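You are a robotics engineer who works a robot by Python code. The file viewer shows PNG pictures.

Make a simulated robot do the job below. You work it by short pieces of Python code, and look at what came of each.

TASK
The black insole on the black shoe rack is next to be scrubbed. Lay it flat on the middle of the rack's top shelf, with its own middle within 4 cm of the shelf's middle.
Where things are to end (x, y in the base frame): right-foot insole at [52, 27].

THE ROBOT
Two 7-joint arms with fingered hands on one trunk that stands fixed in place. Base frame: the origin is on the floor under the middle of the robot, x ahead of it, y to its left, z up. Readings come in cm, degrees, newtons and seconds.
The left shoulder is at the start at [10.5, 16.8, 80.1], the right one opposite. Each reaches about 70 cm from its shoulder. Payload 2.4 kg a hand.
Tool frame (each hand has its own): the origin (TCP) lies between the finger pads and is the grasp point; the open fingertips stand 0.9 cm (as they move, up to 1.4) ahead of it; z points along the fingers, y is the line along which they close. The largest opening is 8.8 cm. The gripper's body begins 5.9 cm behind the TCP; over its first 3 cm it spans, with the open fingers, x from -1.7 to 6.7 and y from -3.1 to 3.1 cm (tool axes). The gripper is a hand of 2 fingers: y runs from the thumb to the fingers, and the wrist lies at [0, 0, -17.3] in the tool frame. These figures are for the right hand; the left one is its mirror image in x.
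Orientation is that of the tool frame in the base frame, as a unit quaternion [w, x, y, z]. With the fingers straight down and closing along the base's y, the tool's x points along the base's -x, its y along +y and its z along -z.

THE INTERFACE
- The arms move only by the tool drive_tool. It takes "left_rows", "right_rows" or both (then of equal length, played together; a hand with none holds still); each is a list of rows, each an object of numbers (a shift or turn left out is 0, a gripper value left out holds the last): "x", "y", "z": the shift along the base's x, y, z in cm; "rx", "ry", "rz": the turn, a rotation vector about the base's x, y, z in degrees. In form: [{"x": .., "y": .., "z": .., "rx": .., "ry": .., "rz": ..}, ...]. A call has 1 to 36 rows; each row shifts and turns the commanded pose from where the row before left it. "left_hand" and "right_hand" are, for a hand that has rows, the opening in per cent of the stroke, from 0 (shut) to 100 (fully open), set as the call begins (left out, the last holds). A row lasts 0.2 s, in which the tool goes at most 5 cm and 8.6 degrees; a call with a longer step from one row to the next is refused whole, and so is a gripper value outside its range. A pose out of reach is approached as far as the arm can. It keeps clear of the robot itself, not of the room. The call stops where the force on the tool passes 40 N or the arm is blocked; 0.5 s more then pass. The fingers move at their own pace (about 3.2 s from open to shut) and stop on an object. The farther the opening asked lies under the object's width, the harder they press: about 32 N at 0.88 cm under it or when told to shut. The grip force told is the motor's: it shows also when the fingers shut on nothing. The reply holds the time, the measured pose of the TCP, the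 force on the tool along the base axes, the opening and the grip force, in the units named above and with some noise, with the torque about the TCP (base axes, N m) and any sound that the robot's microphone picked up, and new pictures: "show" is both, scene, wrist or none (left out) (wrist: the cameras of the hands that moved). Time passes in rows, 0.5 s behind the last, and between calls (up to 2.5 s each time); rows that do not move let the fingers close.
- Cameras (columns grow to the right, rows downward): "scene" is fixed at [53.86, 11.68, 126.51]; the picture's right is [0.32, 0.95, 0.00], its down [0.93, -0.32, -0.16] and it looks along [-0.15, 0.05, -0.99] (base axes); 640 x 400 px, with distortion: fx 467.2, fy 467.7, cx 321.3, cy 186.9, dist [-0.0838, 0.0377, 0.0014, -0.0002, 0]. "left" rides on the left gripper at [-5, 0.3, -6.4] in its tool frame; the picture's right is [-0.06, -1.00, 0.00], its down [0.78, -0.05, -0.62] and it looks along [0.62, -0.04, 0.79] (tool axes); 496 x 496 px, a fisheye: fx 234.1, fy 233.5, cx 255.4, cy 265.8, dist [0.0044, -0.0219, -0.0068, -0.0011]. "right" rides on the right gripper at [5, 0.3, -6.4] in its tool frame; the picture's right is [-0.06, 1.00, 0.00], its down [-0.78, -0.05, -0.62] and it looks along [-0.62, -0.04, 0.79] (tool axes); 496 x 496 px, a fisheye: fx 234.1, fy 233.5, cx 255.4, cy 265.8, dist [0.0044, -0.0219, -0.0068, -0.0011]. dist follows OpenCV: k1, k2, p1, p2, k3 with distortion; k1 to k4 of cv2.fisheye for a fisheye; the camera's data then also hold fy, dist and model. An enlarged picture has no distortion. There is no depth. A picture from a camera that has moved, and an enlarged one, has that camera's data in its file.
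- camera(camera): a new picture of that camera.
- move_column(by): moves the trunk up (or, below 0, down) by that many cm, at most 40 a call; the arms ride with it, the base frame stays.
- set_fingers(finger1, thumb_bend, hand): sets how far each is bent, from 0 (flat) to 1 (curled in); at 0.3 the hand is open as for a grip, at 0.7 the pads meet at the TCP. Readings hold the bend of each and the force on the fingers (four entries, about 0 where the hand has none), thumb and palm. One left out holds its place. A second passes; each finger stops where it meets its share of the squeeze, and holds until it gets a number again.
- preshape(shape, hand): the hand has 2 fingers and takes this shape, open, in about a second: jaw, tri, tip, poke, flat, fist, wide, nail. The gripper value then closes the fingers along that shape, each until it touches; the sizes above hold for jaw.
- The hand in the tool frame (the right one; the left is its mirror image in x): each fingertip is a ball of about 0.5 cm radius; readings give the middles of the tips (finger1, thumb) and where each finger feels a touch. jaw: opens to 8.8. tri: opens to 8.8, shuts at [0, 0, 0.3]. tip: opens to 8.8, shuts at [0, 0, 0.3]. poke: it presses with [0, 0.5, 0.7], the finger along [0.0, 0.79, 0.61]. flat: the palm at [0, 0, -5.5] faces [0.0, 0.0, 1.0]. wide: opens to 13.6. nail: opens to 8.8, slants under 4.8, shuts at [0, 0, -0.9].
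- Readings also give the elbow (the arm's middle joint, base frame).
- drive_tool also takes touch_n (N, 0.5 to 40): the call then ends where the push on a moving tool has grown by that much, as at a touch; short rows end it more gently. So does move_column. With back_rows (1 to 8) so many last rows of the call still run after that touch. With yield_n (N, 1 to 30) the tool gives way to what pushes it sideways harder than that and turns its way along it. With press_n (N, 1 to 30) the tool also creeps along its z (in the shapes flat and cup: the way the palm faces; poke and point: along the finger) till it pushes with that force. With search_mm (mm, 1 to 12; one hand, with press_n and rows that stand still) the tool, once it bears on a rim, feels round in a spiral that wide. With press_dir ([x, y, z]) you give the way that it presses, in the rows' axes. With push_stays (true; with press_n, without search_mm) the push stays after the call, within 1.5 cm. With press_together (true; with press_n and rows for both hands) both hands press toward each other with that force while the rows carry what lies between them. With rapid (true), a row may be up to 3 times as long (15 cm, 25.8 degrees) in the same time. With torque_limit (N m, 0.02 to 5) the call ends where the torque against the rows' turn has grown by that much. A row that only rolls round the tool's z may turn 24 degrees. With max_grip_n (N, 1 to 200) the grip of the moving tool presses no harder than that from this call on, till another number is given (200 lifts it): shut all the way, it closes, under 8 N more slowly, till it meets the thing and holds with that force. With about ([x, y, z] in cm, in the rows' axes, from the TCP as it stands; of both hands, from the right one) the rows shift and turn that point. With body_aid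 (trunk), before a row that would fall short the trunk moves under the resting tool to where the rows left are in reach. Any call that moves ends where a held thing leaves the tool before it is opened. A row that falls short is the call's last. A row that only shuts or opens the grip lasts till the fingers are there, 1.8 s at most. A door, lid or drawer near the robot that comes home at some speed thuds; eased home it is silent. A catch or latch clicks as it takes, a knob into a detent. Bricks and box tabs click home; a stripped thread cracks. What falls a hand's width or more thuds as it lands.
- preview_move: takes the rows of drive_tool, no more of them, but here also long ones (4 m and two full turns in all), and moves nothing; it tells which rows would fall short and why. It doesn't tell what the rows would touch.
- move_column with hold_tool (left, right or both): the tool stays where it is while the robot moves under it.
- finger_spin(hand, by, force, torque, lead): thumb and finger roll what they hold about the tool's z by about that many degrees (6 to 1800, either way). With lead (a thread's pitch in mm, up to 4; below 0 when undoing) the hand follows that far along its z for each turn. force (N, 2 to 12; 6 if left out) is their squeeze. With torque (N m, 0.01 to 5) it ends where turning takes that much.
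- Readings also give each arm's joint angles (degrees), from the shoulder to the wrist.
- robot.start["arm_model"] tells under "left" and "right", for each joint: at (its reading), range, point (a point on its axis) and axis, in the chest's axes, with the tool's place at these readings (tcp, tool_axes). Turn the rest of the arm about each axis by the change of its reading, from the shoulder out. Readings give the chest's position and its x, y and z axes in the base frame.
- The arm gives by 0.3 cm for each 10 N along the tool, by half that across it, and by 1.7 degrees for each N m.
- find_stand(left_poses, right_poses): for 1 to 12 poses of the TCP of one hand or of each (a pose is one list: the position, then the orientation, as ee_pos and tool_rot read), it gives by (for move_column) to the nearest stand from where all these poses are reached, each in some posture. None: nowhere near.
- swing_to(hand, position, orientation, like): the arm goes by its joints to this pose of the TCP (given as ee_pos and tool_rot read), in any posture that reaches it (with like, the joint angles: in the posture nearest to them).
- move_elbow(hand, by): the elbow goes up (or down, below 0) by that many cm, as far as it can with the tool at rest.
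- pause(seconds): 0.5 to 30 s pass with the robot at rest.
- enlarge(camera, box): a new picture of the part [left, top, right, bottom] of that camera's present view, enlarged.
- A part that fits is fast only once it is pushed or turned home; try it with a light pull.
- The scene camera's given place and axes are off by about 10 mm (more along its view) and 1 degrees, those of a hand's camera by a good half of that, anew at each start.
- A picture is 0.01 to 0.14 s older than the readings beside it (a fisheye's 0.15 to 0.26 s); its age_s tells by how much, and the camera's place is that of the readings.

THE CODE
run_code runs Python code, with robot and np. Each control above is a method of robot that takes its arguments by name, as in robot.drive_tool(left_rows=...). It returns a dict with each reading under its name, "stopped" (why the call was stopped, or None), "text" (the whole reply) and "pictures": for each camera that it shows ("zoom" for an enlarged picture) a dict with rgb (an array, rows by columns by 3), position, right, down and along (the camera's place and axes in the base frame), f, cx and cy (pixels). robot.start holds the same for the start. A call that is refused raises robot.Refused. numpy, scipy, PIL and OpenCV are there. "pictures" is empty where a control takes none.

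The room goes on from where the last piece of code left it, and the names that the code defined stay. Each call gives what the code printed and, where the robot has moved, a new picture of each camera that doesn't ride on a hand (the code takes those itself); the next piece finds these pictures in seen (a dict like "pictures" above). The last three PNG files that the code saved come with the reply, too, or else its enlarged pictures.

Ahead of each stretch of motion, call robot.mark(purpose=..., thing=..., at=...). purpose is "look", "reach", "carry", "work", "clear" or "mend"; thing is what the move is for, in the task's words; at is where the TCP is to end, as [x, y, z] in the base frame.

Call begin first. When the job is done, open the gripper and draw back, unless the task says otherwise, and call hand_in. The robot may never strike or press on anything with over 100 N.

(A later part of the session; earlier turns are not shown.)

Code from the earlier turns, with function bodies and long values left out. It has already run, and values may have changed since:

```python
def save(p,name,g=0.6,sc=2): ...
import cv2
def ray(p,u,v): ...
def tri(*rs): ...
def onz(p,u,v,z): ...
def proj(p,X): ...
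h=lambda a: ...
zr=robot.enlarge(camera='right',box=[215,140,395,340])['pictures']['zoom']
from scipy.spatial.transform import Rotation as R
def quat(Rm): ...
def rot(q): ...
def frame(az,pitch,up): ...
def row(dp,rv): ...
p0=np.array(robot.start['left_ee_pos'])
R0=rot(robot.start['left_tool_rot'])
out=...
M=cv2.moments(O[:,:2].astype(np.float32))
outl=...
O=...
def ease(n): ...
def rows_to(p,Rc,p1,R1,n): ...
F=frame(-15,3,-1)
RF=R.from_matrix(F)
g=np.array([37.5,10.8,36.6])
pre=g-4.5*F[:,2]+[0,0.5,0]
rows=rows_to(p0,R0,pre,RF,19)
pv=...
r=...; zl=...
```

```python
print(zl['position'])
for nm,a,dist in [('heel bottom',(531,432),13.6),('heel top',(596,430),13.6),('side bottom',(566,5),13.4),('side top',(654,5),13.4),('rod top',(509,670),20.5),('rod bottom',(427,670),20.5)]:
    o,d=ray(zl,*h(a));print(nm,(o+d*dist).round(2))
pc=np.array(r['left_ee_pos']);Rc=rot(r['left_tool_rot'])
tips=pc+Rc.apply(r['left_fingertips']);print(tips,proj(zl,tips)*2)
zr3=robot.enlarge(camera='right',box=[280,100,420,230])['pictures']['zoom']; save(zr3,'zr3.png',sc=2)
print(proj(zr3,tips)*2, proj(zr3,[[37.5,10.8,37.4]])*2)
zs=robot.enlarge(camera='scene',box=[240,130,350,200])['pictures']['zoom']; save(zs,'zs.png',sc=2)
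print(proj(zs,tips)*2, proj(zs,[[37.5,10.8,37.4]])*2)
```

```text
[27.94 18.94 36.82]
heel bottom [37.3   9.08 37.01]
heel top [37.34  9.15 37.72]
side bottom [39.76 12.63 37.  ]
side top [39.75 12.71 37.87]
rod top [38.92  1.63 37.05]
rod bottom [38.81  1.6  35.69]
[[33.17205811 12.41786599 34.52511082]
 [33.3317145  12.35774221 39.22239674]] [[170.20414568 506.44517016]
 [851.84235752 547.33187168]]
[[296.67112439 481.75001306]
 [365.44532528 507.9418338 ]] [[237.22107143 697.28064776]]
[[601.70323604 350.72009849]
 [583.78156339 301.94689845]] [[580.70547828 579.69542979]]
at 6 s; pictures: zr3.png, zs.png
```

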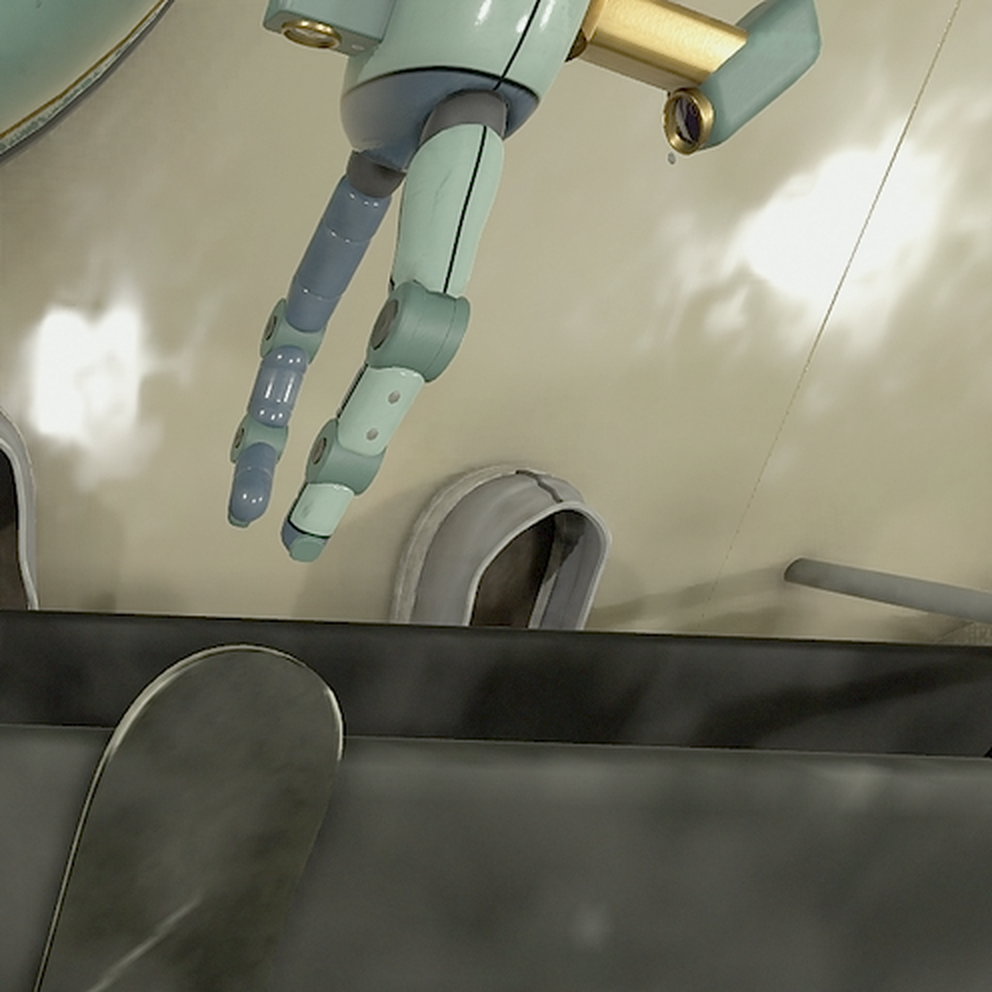

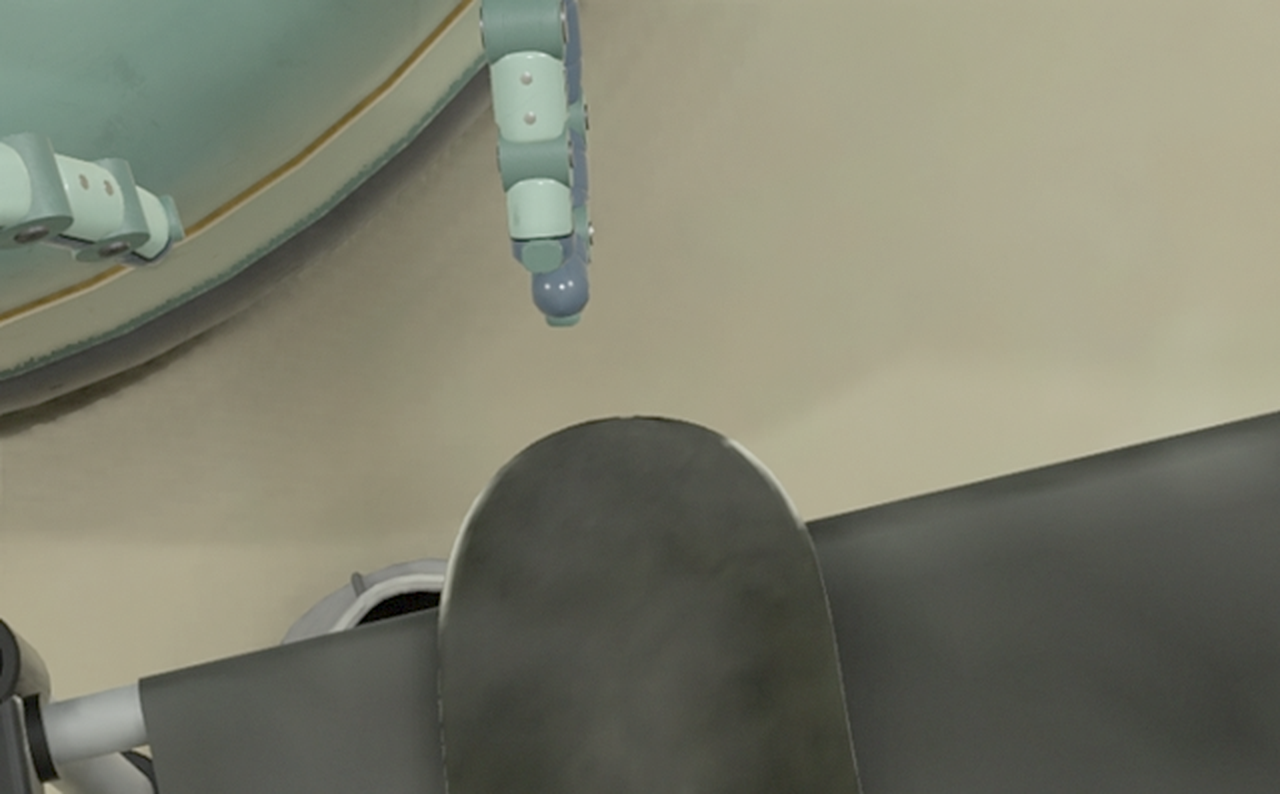

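```python
bs=tips[0]-onz(zs,*h((560,290)),tips[0][2]); bs2=tips[1]-onz(zs,*h((542,241)),tips[1][2])
br=tips[0]-onz(zr3,*h((247,503)),tips[0][2]); br2=tips[1]-onz(zr3,*h((303,533)),tips[1][2])
print(bs,bs2,br,br2)
for nm,a,z in [('heel',(635,416),37.6),('edgeR',(440,608),36.3),('edgeL',(808,521),36.3),('fab',(140,678),36.3)]: print('scene',nm,(onz(zs,*h(a),z)+bs).round(2))
for nm,a,z in [('heel',(258,646),37.6),('edgeR',(113,728),36.3),('edgeL',(345,736),36.3)]: print('right',nm,(onz(zr3,*h(a),z)+(br+br2)/2).round(2))
for a,t in zip([(188,540),(868,580)],tips):
    o,d=ray(zl,*h(a));print('left cam tip err',(o+d*np.linalg.norm(t-o)-t).round(2))
```

```text
[ 1.30205811  0.35786599 -0.00488918] [1.2417145  0.33774221 0.00239674] [-0.36794189  1.19786599 -0.00488918] [-0.3682855   1.25774221  0.00239674]
scene heel [36.43 12.93 37.6 ]
scene edgeR [38.27  8.69 36.3 ]
scene edgeL [38.88 15.2  36.3 ]
scene fab [37.77  3.41 36.3 ]
right heel [35.89 12.28 37.6 ]
right edgeR [37.99  9.09 36.3 ]
right edgeL [38.61 15.5  36.3 ]
left cam tip err [-0.15 -0.16  0.13]
left cam tip err [-0.19 -0.11  0.12]
at 6 s; pictures: none, as the robot has not moved
```

```python
F=frame(-15,0,-1);RG=R.from_matrix(F)
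g=np.array([37.25,12.2,37.2])
rows=rows_to(pc,RF,g,RG,9)
pv=robot.preview_move(left_rows=rows+[row([0,0,3],[0]*3),row([1.6,17.6,0],[0]*3),row([0,0,-3],[0]*3),row(-5*F[:,2],[0]*3)])
print(pv['text'])
if 'every row' in pv['text']:
    robot.mark(purpose='reach',thing='black insole',at=[float(v) for v in g])
    r=robot.drive_tool(left_rows=rows,touch_n=3);print(r['stopped'],r['text'][:520])
    zl=robot.enlarge(camera='left',box=[170,170,340,340])['pictures']['zoom']; save(zl,'zl.png',sc=2)
    zr3=robot.enlarge(camera='right',box=[285,135,375,215])['pictures']['zoom']; save(zr3,'zr3.png',sc=2)
    zs=robot.enlarge(camera='scene',box=[240,130,350,200])['pictures']['zoom']; save(zs,'zs.png',sc=2)
```

```text
every row is in reach
left fingertips at the last pose, as now bent (base frame): [[34.4, 30.9, 34.9], [34.3, 30.9, 39.6]]
None clock: 8.0
left_ee_pos: [37.13, 12.17, 37.06]
left_tool_rot: [0.431, -0.433, 0.56, -0.559]
left_contact_force: [0.5, 0.1, 0.2]
left_torque: [0.01, 0.0, 0.0]
left_grip_width: 3.55
left_finger_force: 0.0
left_shape: jaw
left_bend: [0.54, 0.54]
left_finger forces: [0.0, 0.1, 0.1, 0.0, 0.0, 0.0]
left_fingertips: [[0.03, 2.34, 0.36], [0.03, -2.36, 0.3]]
left_joint angles: [8.8, 28.6, -47.1, 77.8, 54.0, 48.4, 150.3]
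left_elbow: [7.3, 28.19, 55.46]
right_ee_pos: [35.7, 2.25, 56.77]
right_tool_rot: [-0.001, 0.0, 1.0, -0.00
at 8 s; pictures: scene, zl.png, zr3.png, zs.png
```

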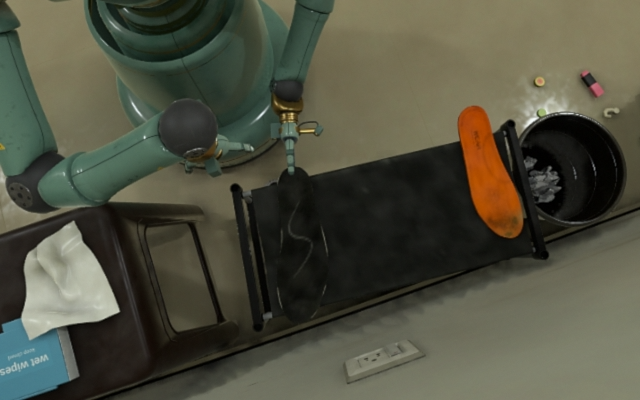

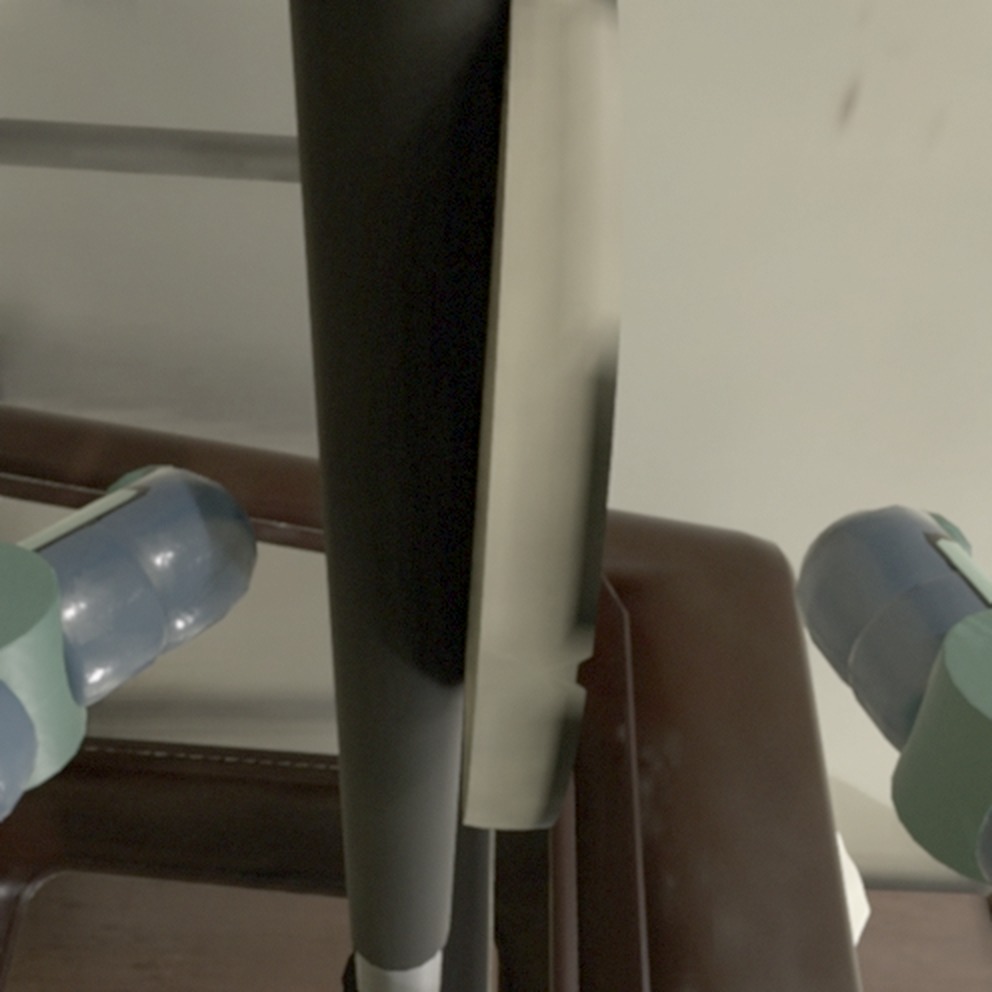

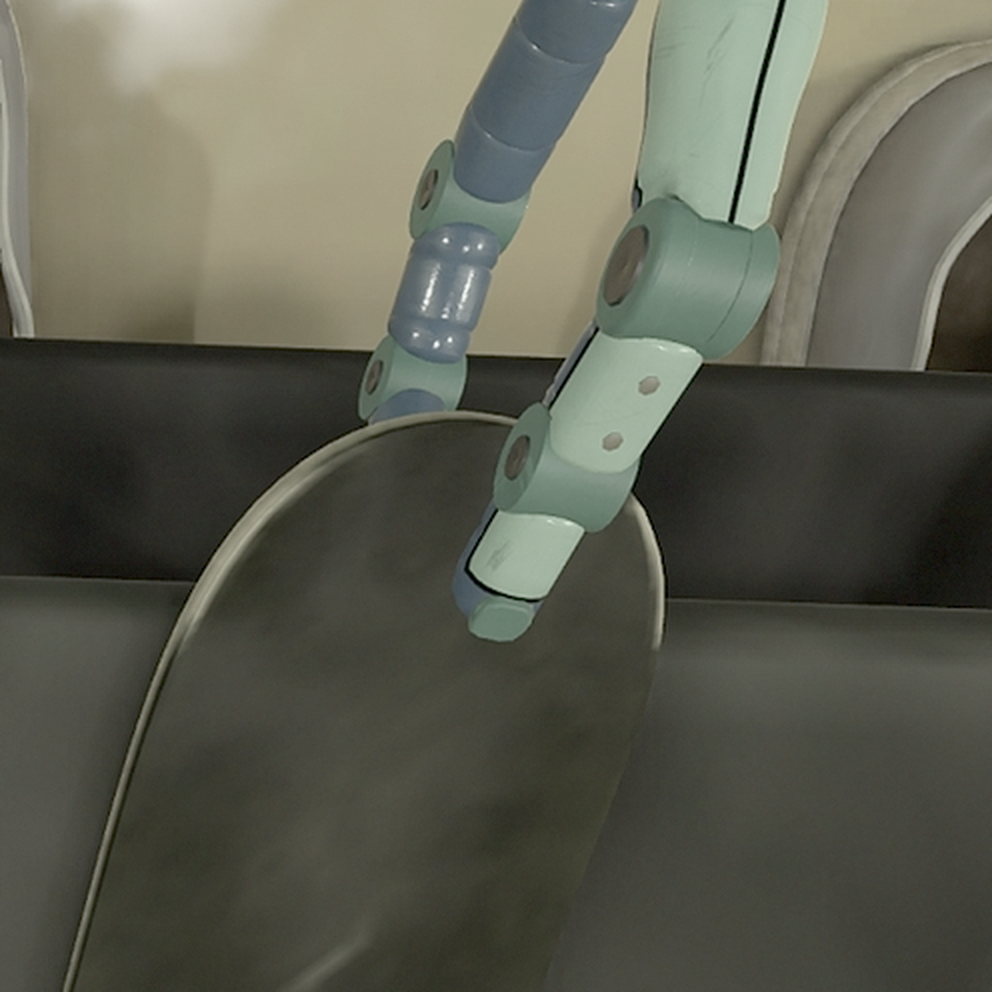

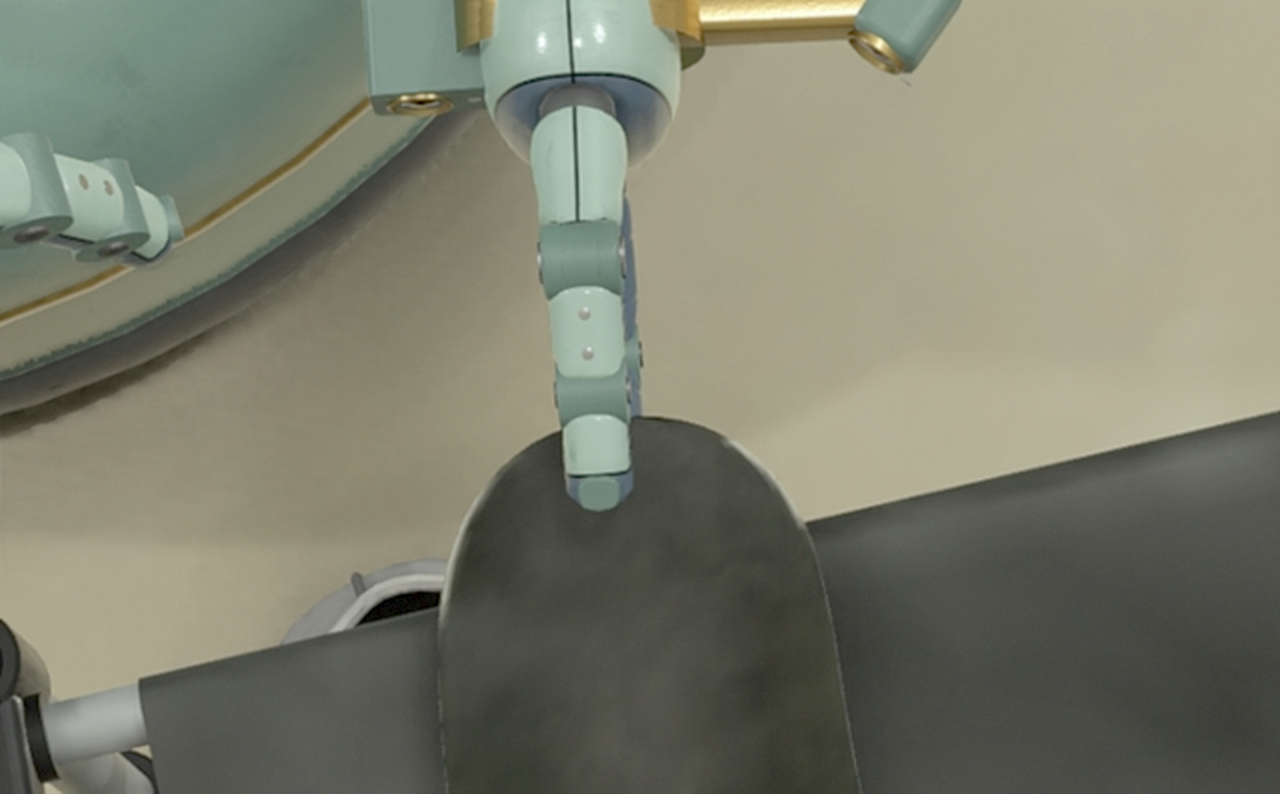

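```python
def brief(r):
    print('stopped',r['stopped']);print('\n'.join(l for l in r['text'].split('\n') if not l.startswith(('right','chest','trunk'))))
robot.mark(purpose='reach',thing='black insole',at=[37.2,12.4,37.15])
r=robot.drive_tool(left_rows=[row([0.05,0.12,0.05],[0]*3)]*2+[row([0]*3,[0]*3)]*6,left_hand=0);brief(r)
pl=robot.camera(camera='left')['pictures']['left'];save(pl,'left.png')
zl=robot.enlarge(camera='left',box=[170,170,340,340])['pictures']['zoom']; save(zl,'zl.png',sc=2)
```

```text
stopped None
clock: 10.0
left_ee_pos: [37.36, 12.37, 37.25]
left_tool_rot: [0.431, -0.433, 0.56, -0.559]
left_contact_force: [-0.1, -0.7, -0.2]
left_mean force: [0.06, 0.0, 0.13]
left_torque: [0.02, 0.02, 0.02]
left_grip_width: 0.01
left_finger_force: 32.2
left_shape: jaw
left_bend: [0.69, 0.7]
left_finger forces: [0.0, 0.0, 0.0, 0.0, 0.1, 0.1]
left_fingertips: [[-0.06, 0.61, 0.57], [-0.03, -0.33, 0.28]]
left_joint angles: [8.7, 29.0, -46.9, 78.2, 54.1, 48.2, 150.4]
left_elbow: [7.47, 28.32, 55.31]
left joints allow a turn about the tool's z of: [170.0, -20.0]
at 10 s; pictures: scene, left.png, zl.png
```

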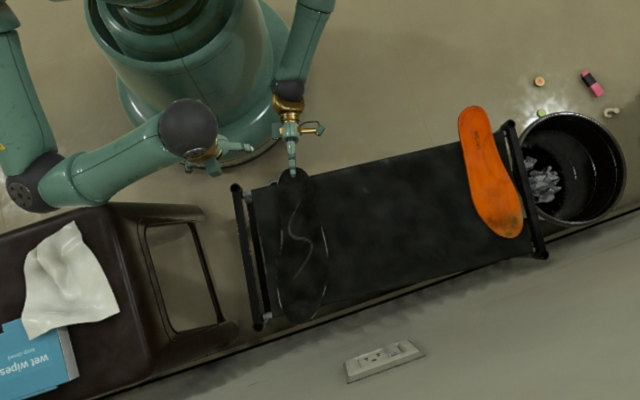

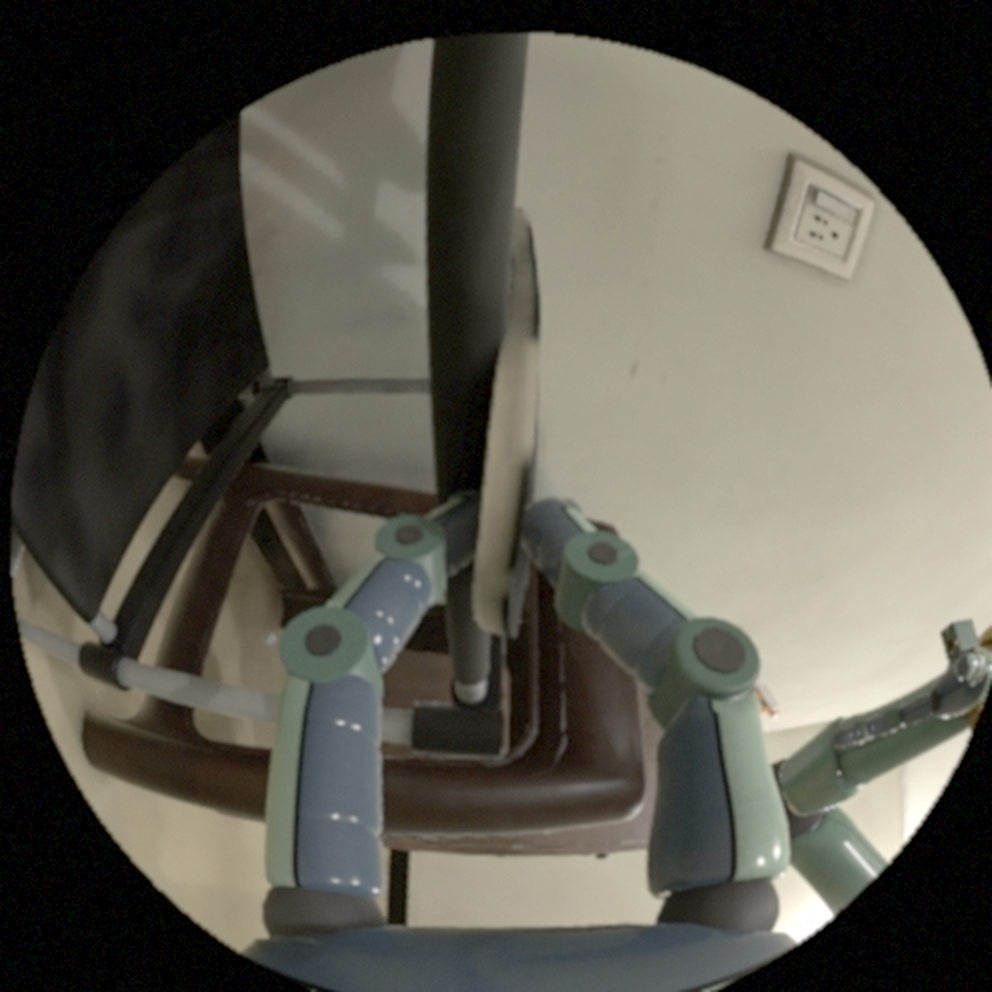

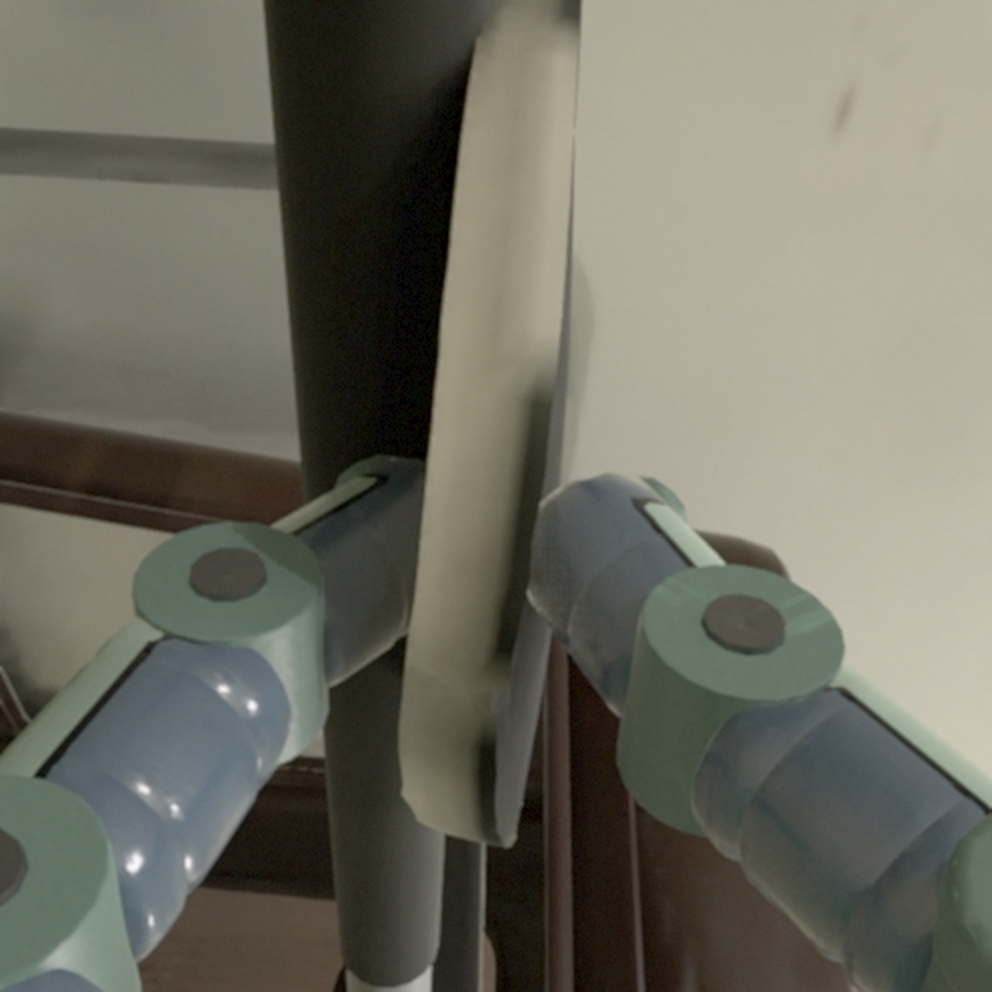

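```python
robot.mark(purpose='carry',thing='black insole',at=[39.0,30.0,37.2])
r=robot.drive_tool(left_rows=[row([0,0,k],[0]*3) for k in [0.5,0.9,1.0,0.6]]);brief(r)
pl=robot.camera(camera='left')['pictures']['left'];save(pl,'left.png')
pr=robot.camera(camera='right')['pictures']['right'];save(pr,'right.png')
```

```text
stopped None
clock: 11.2
left_ee_pos: [37.25, 12.42, 40.21]
left_tool_rot: [0.431, -0.433, 0.56, -0.559]
left_contact_force: [0.0, 0.6, 1.0]
left_torque: [0.0, -0.02, -0.02]
left_grip_width: 0.01
left_finger_force: 32.5
left_shape: jaw
left_bend: [0.7, 0.72]
left_finger forces: [0.0, 0.1, 0.1, 0.0, 0.0, 0.1]
left_fingertips: [[0.02, 0.65, 0.33], [0.04, -0.19, 0.18]]
left_joint angles: [5.3, 32.8, -44.6, 89.2, 59.4, 44.3, 143.5]
left_elbow: [6.29, 29.96, 56.6]
left joints allow a turn about the tool's z of: [170.0, -30.0]
at 11 s; pictures: scene, left.png, right.png
```

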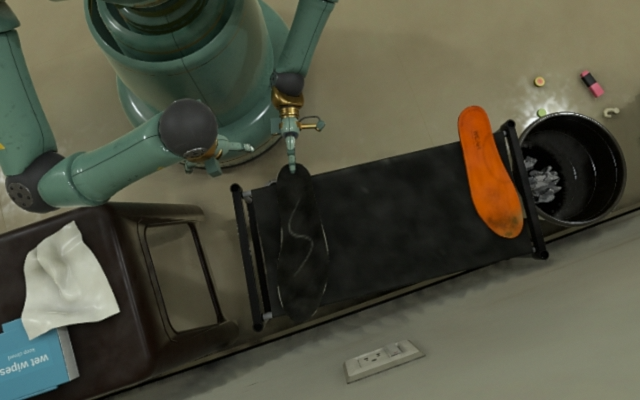

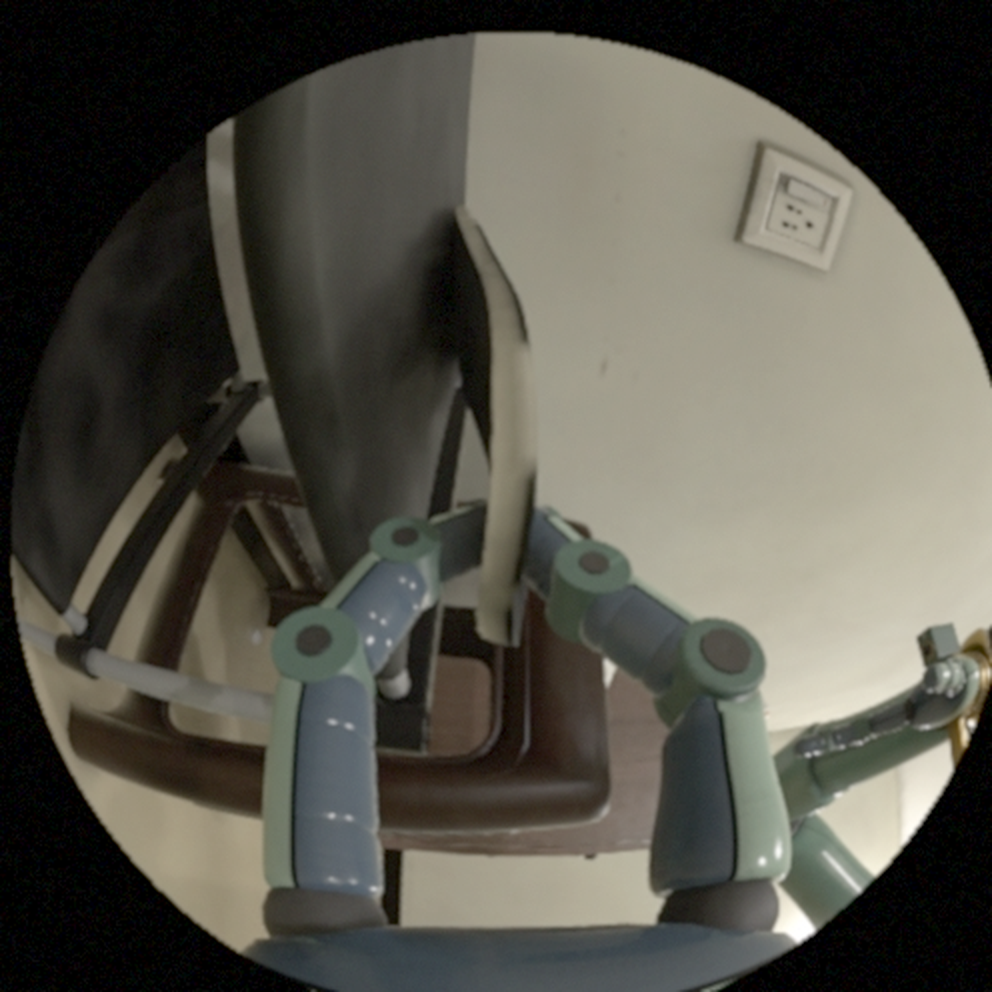

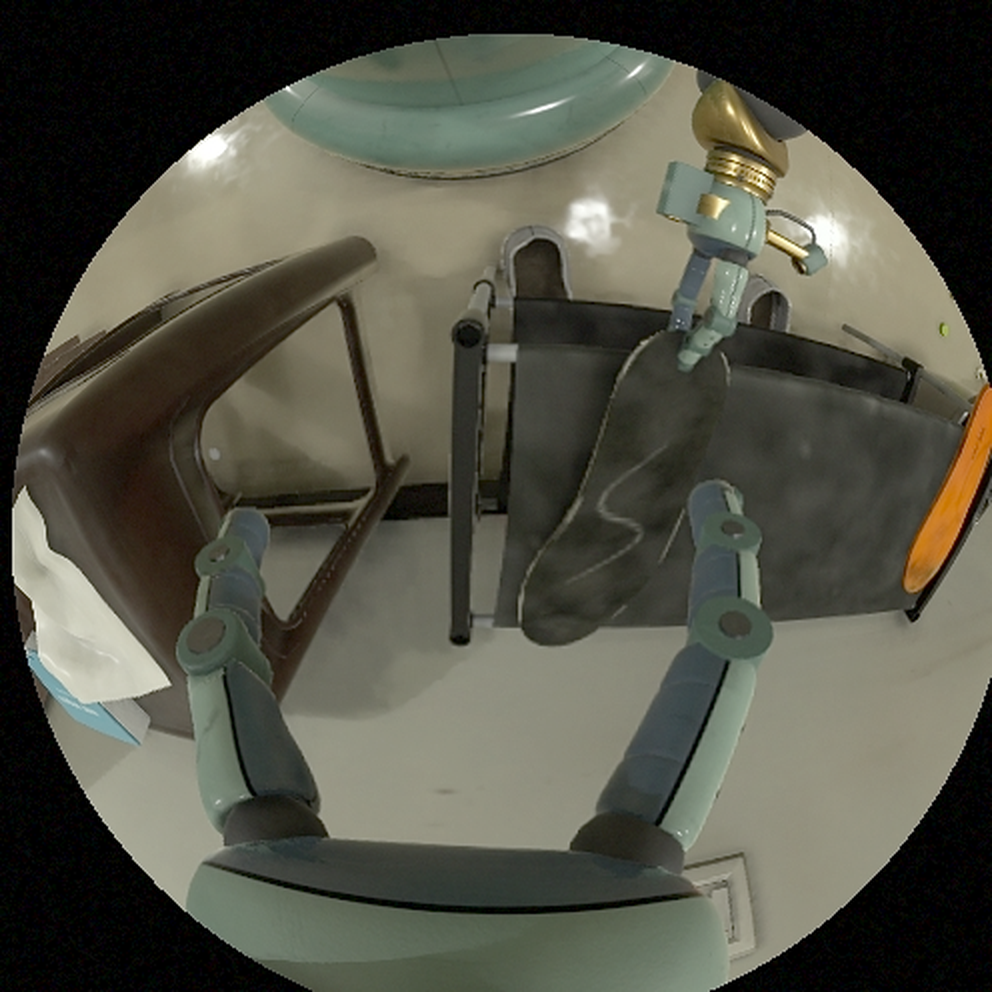

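```python
side=np.array([np.sin(np.radians(15)),np.cos(np.radians(15)),0])  # pitch axis (+ = fingers down)
up=[row([0.097*y,y,z],-side*a) for y,z,a in [(0,0.7,1),(0.1,1.1,1.5),(0.3,1.2,1.5),(0.7,1.0,1.5),(1.1,0.7,1.3),(1.3,0.3,0.8),(1.0,0,0.4)]]
pv=robot.preview_move(left_rows=up+[row([1.27,13.1,0],[0]*3),row([0,0,-8],side*8),row(-5*F[:,2],[0]*3)]);print(pv['text'])
if 'every row' in pv['text']:
    r=robot.drive_tool(left_rows=up);brief(r)
    pl=robot.camera(camera='left')['pictures']['left'];save(pl,'left.png')
    pr=robot.camera(camera='right')['pictures']['right'];save(pr,'right.png')
```

```text
left hand would fall short: row 9 (row 9: joint 7 at its end (1 is at the shoulder); short by 0.4 cm and 0.0 degrees; another posture of the arm reaches the last pose; with body_aid the robot looks for a place from which the rows are in reach)
left fingertips at the last pose, as now bent (base frame): [[34.5, 31.2, 36.7], [34.4, 31.2, 37.5]]
at 11 s; pictures: scene
```

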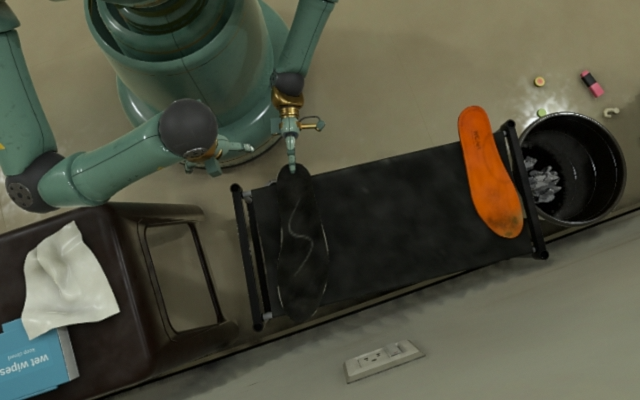

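```python
side2=np.array([np.sin(np.radians(5)),np.cos(np.radians(5)),0]);F2=frame(-5,0,-1)
pv=robot.preview_move(left_rows=up+[row([1.05,10.9,0],[0,0,10]),row([0,0,-8],side2*8),row(-5*F2[:,2],[0]*3)]);print(pv['text'])
if 'every row' in pv['text']:
    robot.mark(purpose='carry',thing='black insole',at=[38.7,27.8,37.2])
    r=robot.drive_tool(left_rows=up);brief(r)
    pl=robot.camera(camera='left')['pictures']['left'];save(pl,'left.png')
    pr=robot.camera(camera='right')['pictures']['right'];save(pr,'right.png')
```

```text
every row is in reach
left fingertips at the last pose, as now bent (base frame): [[34.2, 28.2, 36.7], [34.1, 28.2, 37.5]]
stopped None
clock: 13.0
left_ee_pos: [37.76, 16.97, 45.26]
left_tool_rot: [-0.461, 0.4, -0.52, 0.598]
left_contact_force: [-0.2, 0.1, 0.3]
left_torque: [0.0, 0.02, 0.02]
left_grip_width: 0.01
left_finger_force: 31.7
left_shape: jaw
left_bend: [0.7, 0.72]
left_finger forces: [0.0, 0.0, 0.0, 0.1, 0.0, 0.1]
left_fingertips: [[0.02, 0.65, 0.33], [0.04, -0.19, 0.18]]
left_joint angles: [3.1, 42.2, -41.6, 96.4, 57.9, 49.9, 149.3]
left_elbow: [6.3, 33.43, 59.16]
left joints allow a turn about the tool's z of: [240.0, -30.0]
at 13 s; pictures: scene, left.png, right.png
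```

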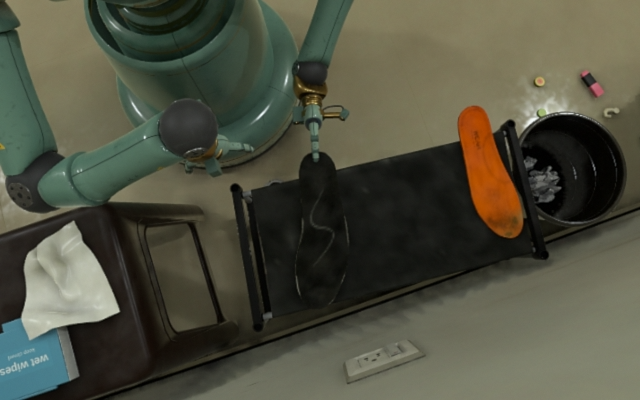

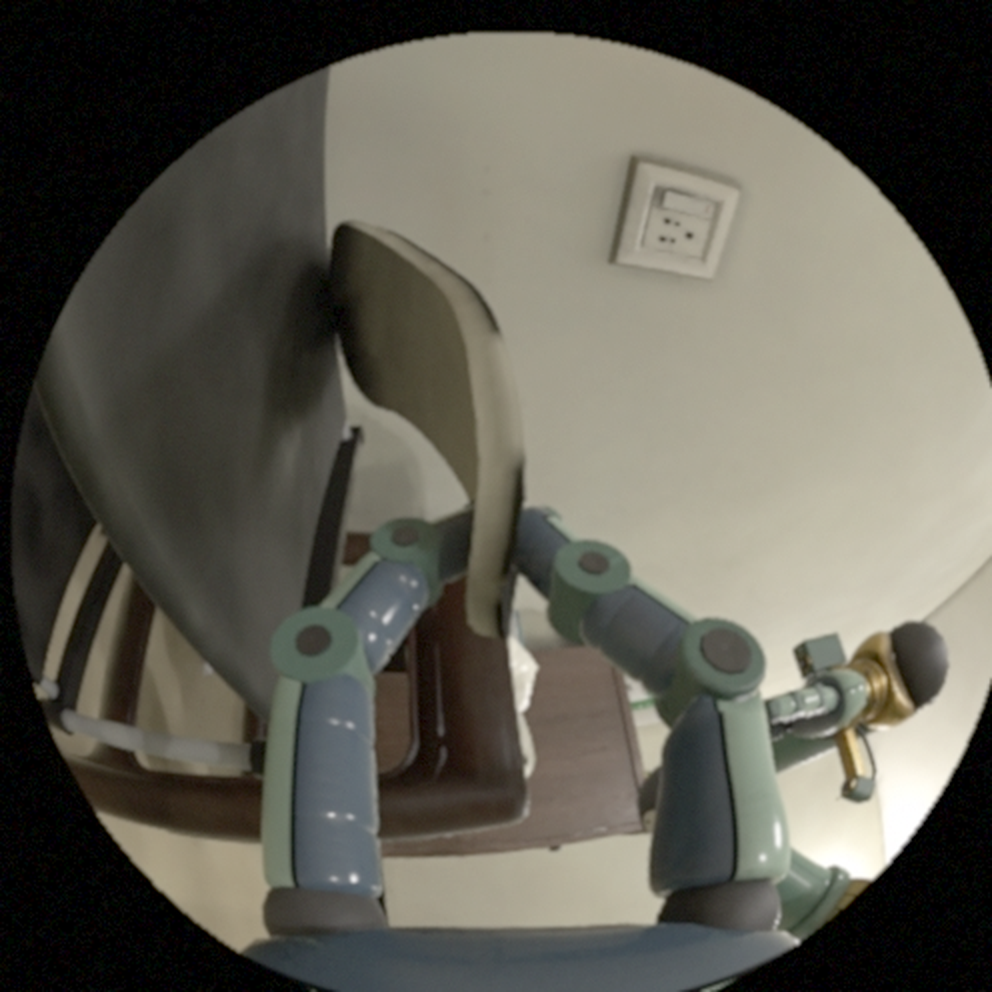

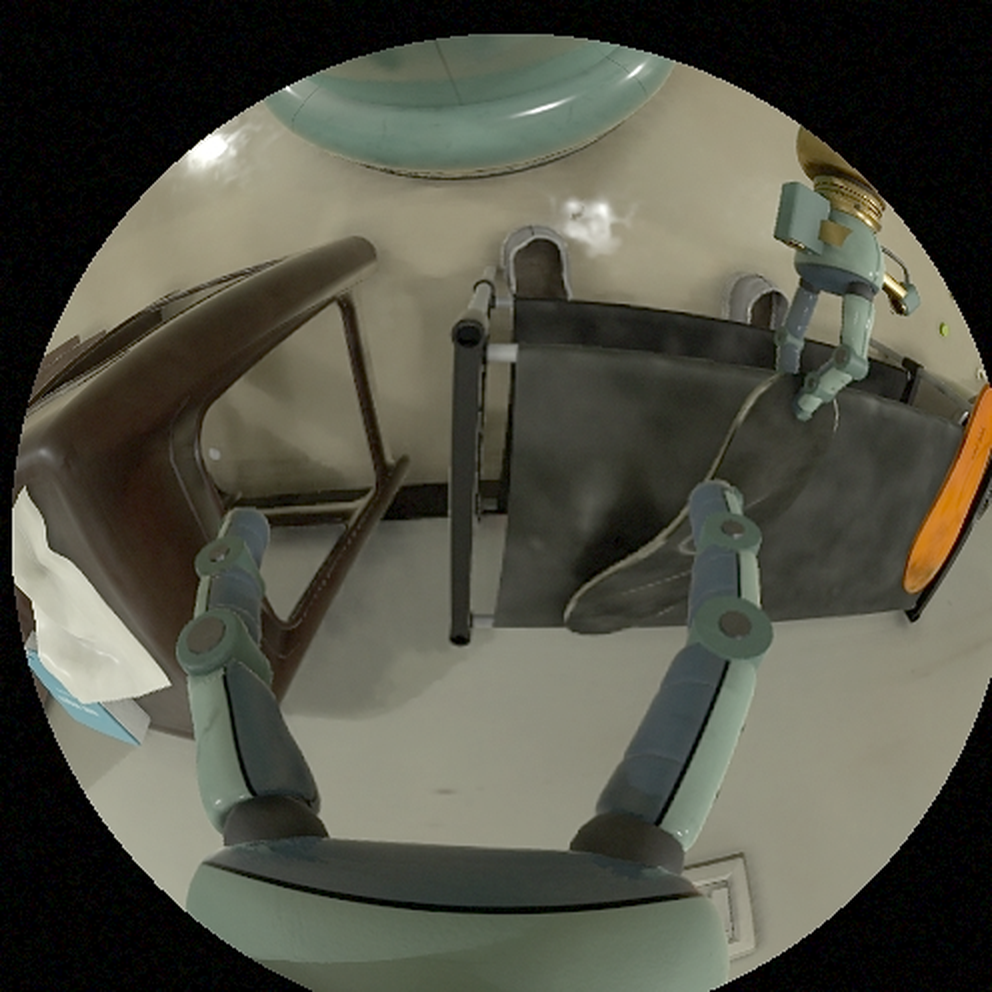

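```python
n=12;e=ease(n);zz=2.0*np.sin(np.pi*np.linspace(0,1,n+1))
rows=[row([0.9*k,10.9*k,dz],[0,0,10*k]) for k,dz in zip(np.diff(e),np.diff(zz))]
dn=np.array([0.7,0.9,1.0,1.0,1.0,0.9,0.6,0.4])
rows+=[row([0,0,-k],side2*8*k/dn.sum()) for k in dn]
pv=robot.preview_move(left_rows=rows+[row([0,0,-1.5],[0]*3),row(-5*F2[:,2],[0]*3)]);print(pv['text'])
if 'every row' in pv['text']:
    r=robot.drive_tool(left_rows=rows);brief(r)
    pl=robot.camera(camera='left')['pictures']['left'];save(pl,'left.png')
    zs=robot.enlarge(camera='scene',box=[320,110,430,180])['pictures']['zoom']; save(zs,'zs.png',sc=2)
    za=robot.enlarge(camera='scene',box=[210,90,570,340])['pictures']['zoom']; save(za,'za.png',sc=2)
```

```text
every row is in reach
left fingertips at the last pose, as now bent (base frame): [[34.0, 28.2, 36.7], [33.9, 28.2, 37.5]]
stopped None
clock: 17.4
left_ee_pos: [38.6, 27.82, 38.71]
left_tool_rot: [-0.477, 0.481, -0.519, 0.521]
left_contact_force: [-0.6, 0.3, -0.6]
left_torque: [-0.04, -0.01, -0.03]
left_grip_width: 0.01
left_finger_force: 32.4
left_shape: jaw
left_bend: [0.69, 0.73]
left_finger forces: [0.0, 0.0, 0.0, 0.0, 0.0, 0.0]
left_fingertips: [[0.02, 0.65, 0.33], [0.04, -0.19, 0.18]]
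left_joint angles: [6.1, 43.1, -39.1, 75.7, 60.2, 52.8, 163.6]
left_elbow: [7.54, 34.04, 59.22]
left joints allow a turn about the tool's z of: [320.0, -10.0]
at 17 s; pictures: scene, left.png, zs.png, za.png
```

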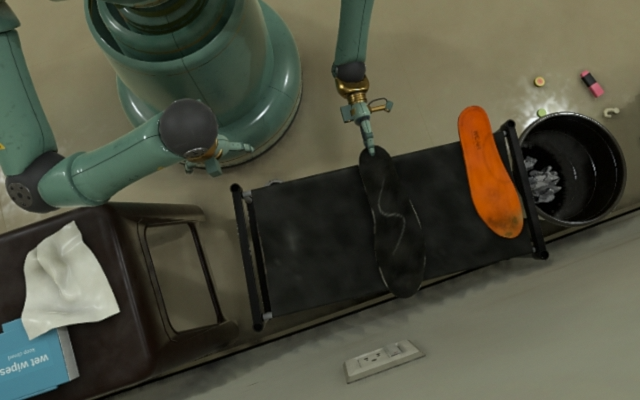

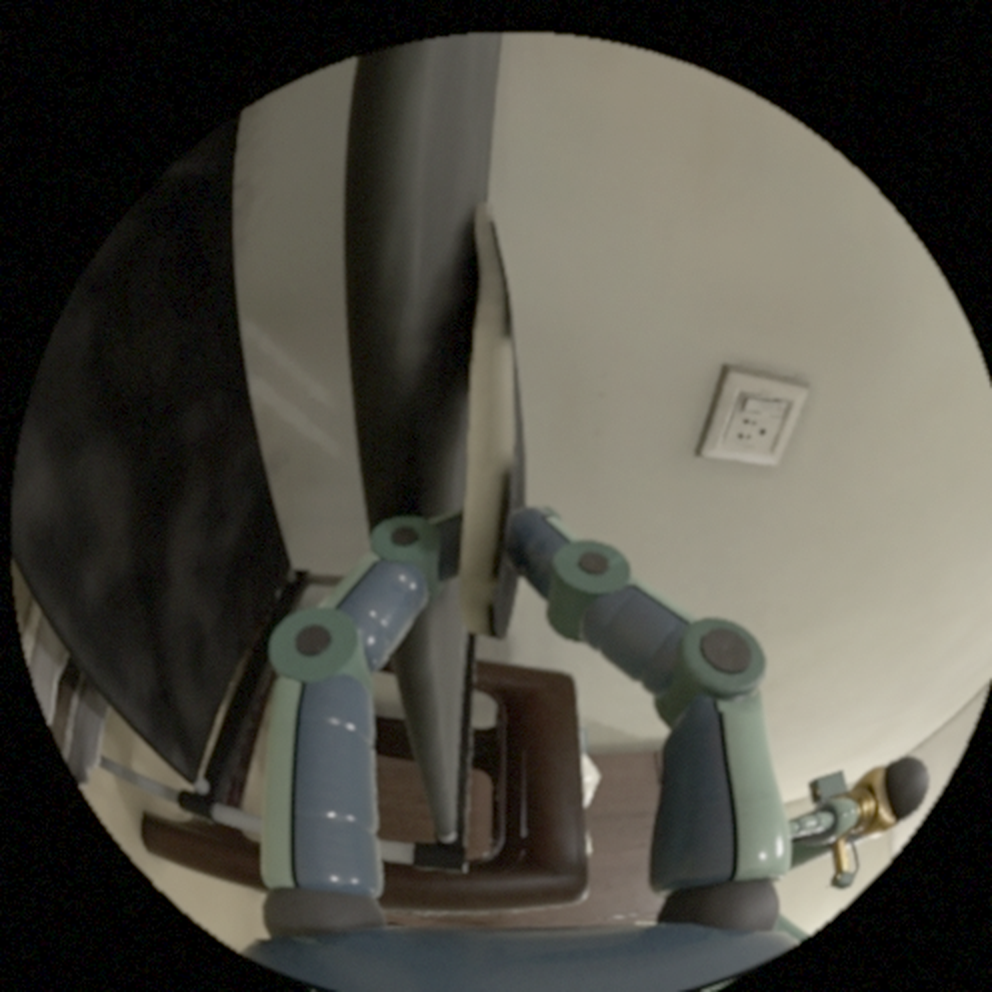

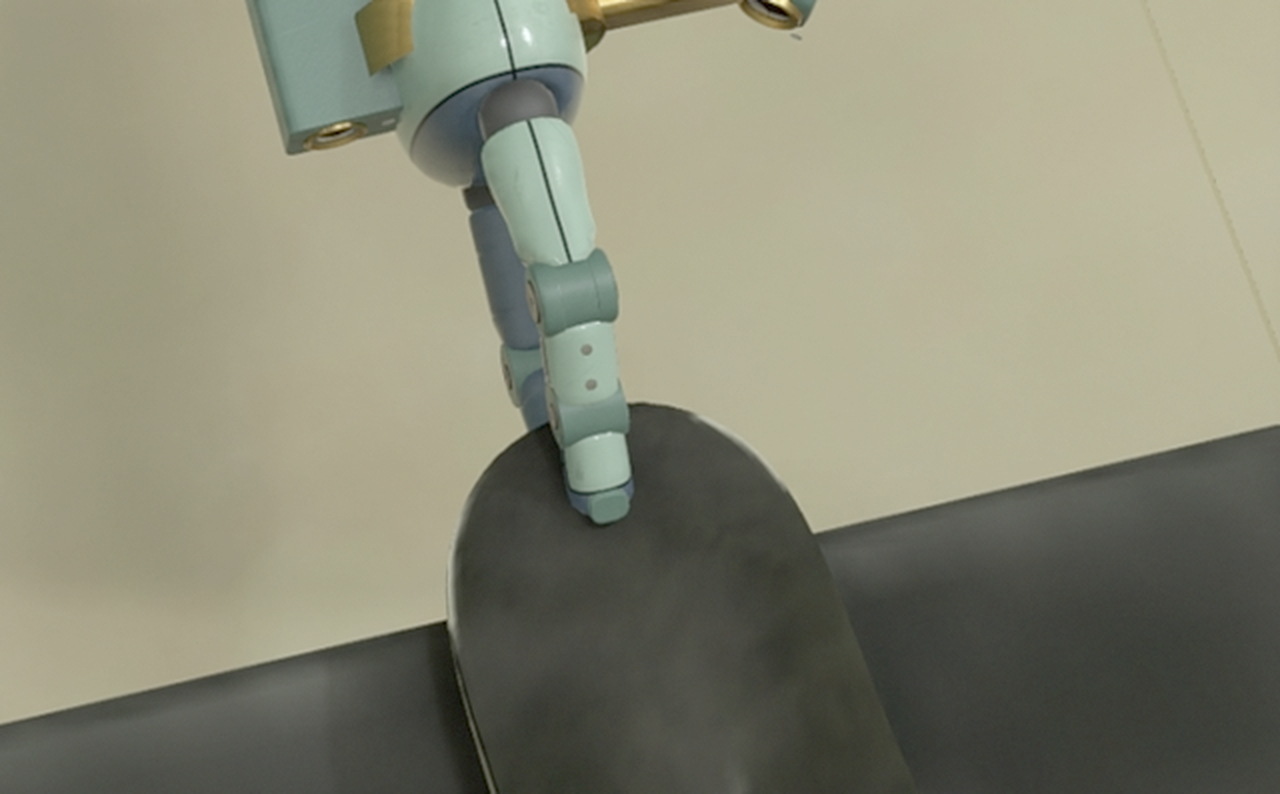

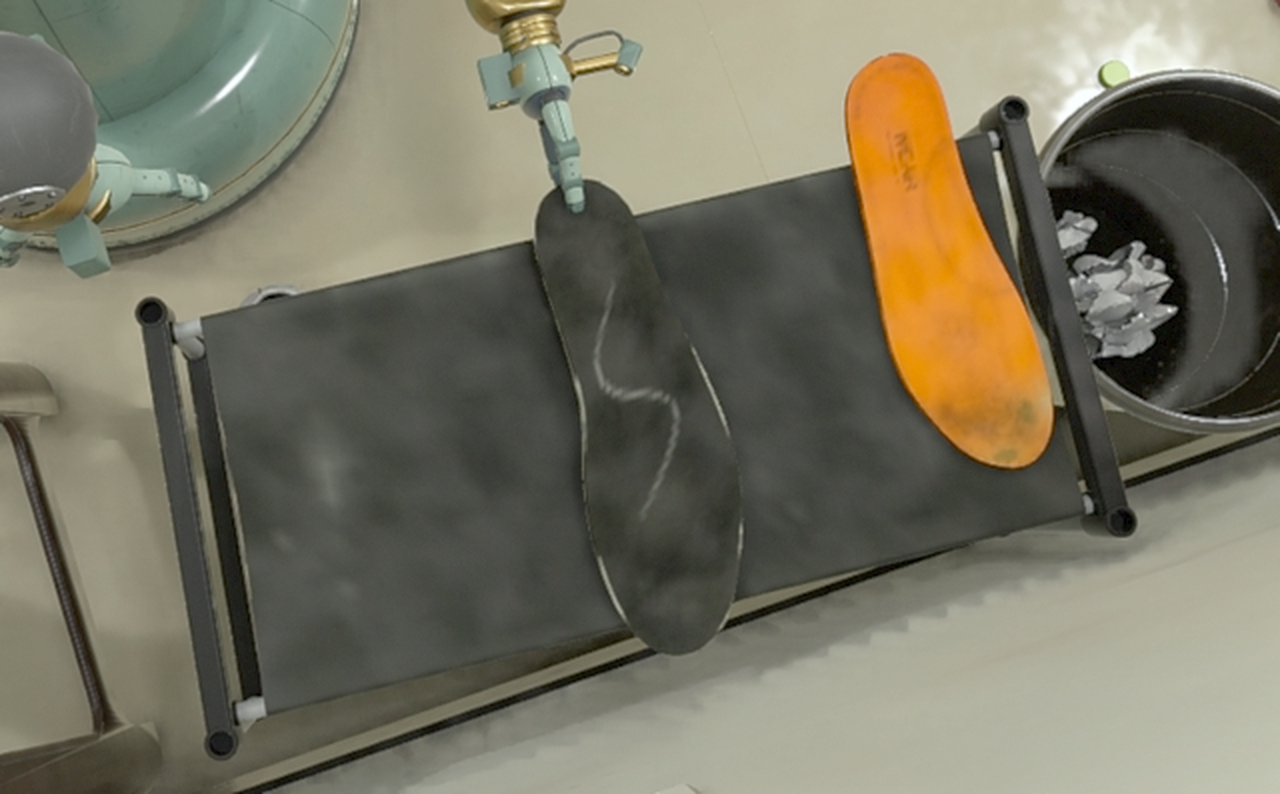

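```python
back=[row(-9*F2[:,2]*k,[0]*3) for k in np.diff(ease(8))]
down=[row([0,0,-k],[0]*3) for k in [0.5,0.5,0.35]]
pv=robot.preview_move(left_rows=down+back);print(pv['text'])
if 'every row' in pv['text']:
    r=robot.drive_tool(left_rows=down,touch_n=3);brief(r)
    if r['left_ee_pos'][2]<37.7:
        robot.mark(purpose='clear',thing='black insole',at=[29.6,28.6,37.3])
        r=robot.drive_tool(left_rows=[row([0]*3,[0]*3)]*6+back,left_hand=40);brief(r)
    pl=robot.camera(camera='left')['pictures']['left'];save(pl,'left.png')
    pr=robot.camera(camera='right')['pictures']['right'];save(pr,'right.png')
    za=robot.enlarge(camera='scene',box=[210,90,570,340])['pictures']['zoom']; save(za,'za.png',sc=2)
```

```text
every row is in reach
left fingertips at the last pose, as now bent (base frame): [[30.1, 28.6, 36.8], [30.0, 28.6, 37.6]]
stopped None
clock: 18.3
left_ee_pos: [38.66, 27.73, 37.42]
left_tool_rot: [-0.477, 0.481, -0.519, 0.521]
left_contact_force: [0.0, 0.7, -0.3]
left_torque: [-0.02, 0.02, -0.04]
left_grip_width: 0.01
left_finger_force: 32.2
left_shape: jaw
left_bend: [0.69, 0.73]
left_finger forces: [0.1, 0.0, 0.0, 0.0, 0.0, 0.0]
left_fingertips: [[0.02, 0.65, 0.33], [0.04, -0.19, 0.18]]
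left_joint angles: [8.3, 40.9, -40.8, 70.4, 58.1, 54.6, 166.2]
left_elbow: [8.14, 33.08, 58.63]
left joints allow a turn about the tool's z of: [320.0, -10.0]
stopped None
clock: 22.1
left_ee_pos: [29.66, 28.61, 37.42]
left_tool_rot: [-0.477, 0.481, -0.519, 0.521]
left_contact_force: [-0.7, -1.1, 0.2]
left_torque: [0.0, 0.01, -0.03]
left_grip_width: 3.59
left_finger_force: 0.1
left_shape: jaw
left_bend: [0.54, 0.54]
left_finger forces: [0.0, 0.0, 0.0, 0.0, 0.0, 0.0]
left_fingertips: [[-0.04, 2.32, 0.36], [-0.04, -2.35, 0.29]]
left_joint angles: [-5.3, 44.2, -40.1, 74.8, 57.2, 65.3, 165.5]
left_elbow: [3.75, 34.53, 60.72]
left joints allow a turn about the tool's z of: [360.0, -10.0]
at 22 s; pictures: scene, left.png, right.png, za.png
```

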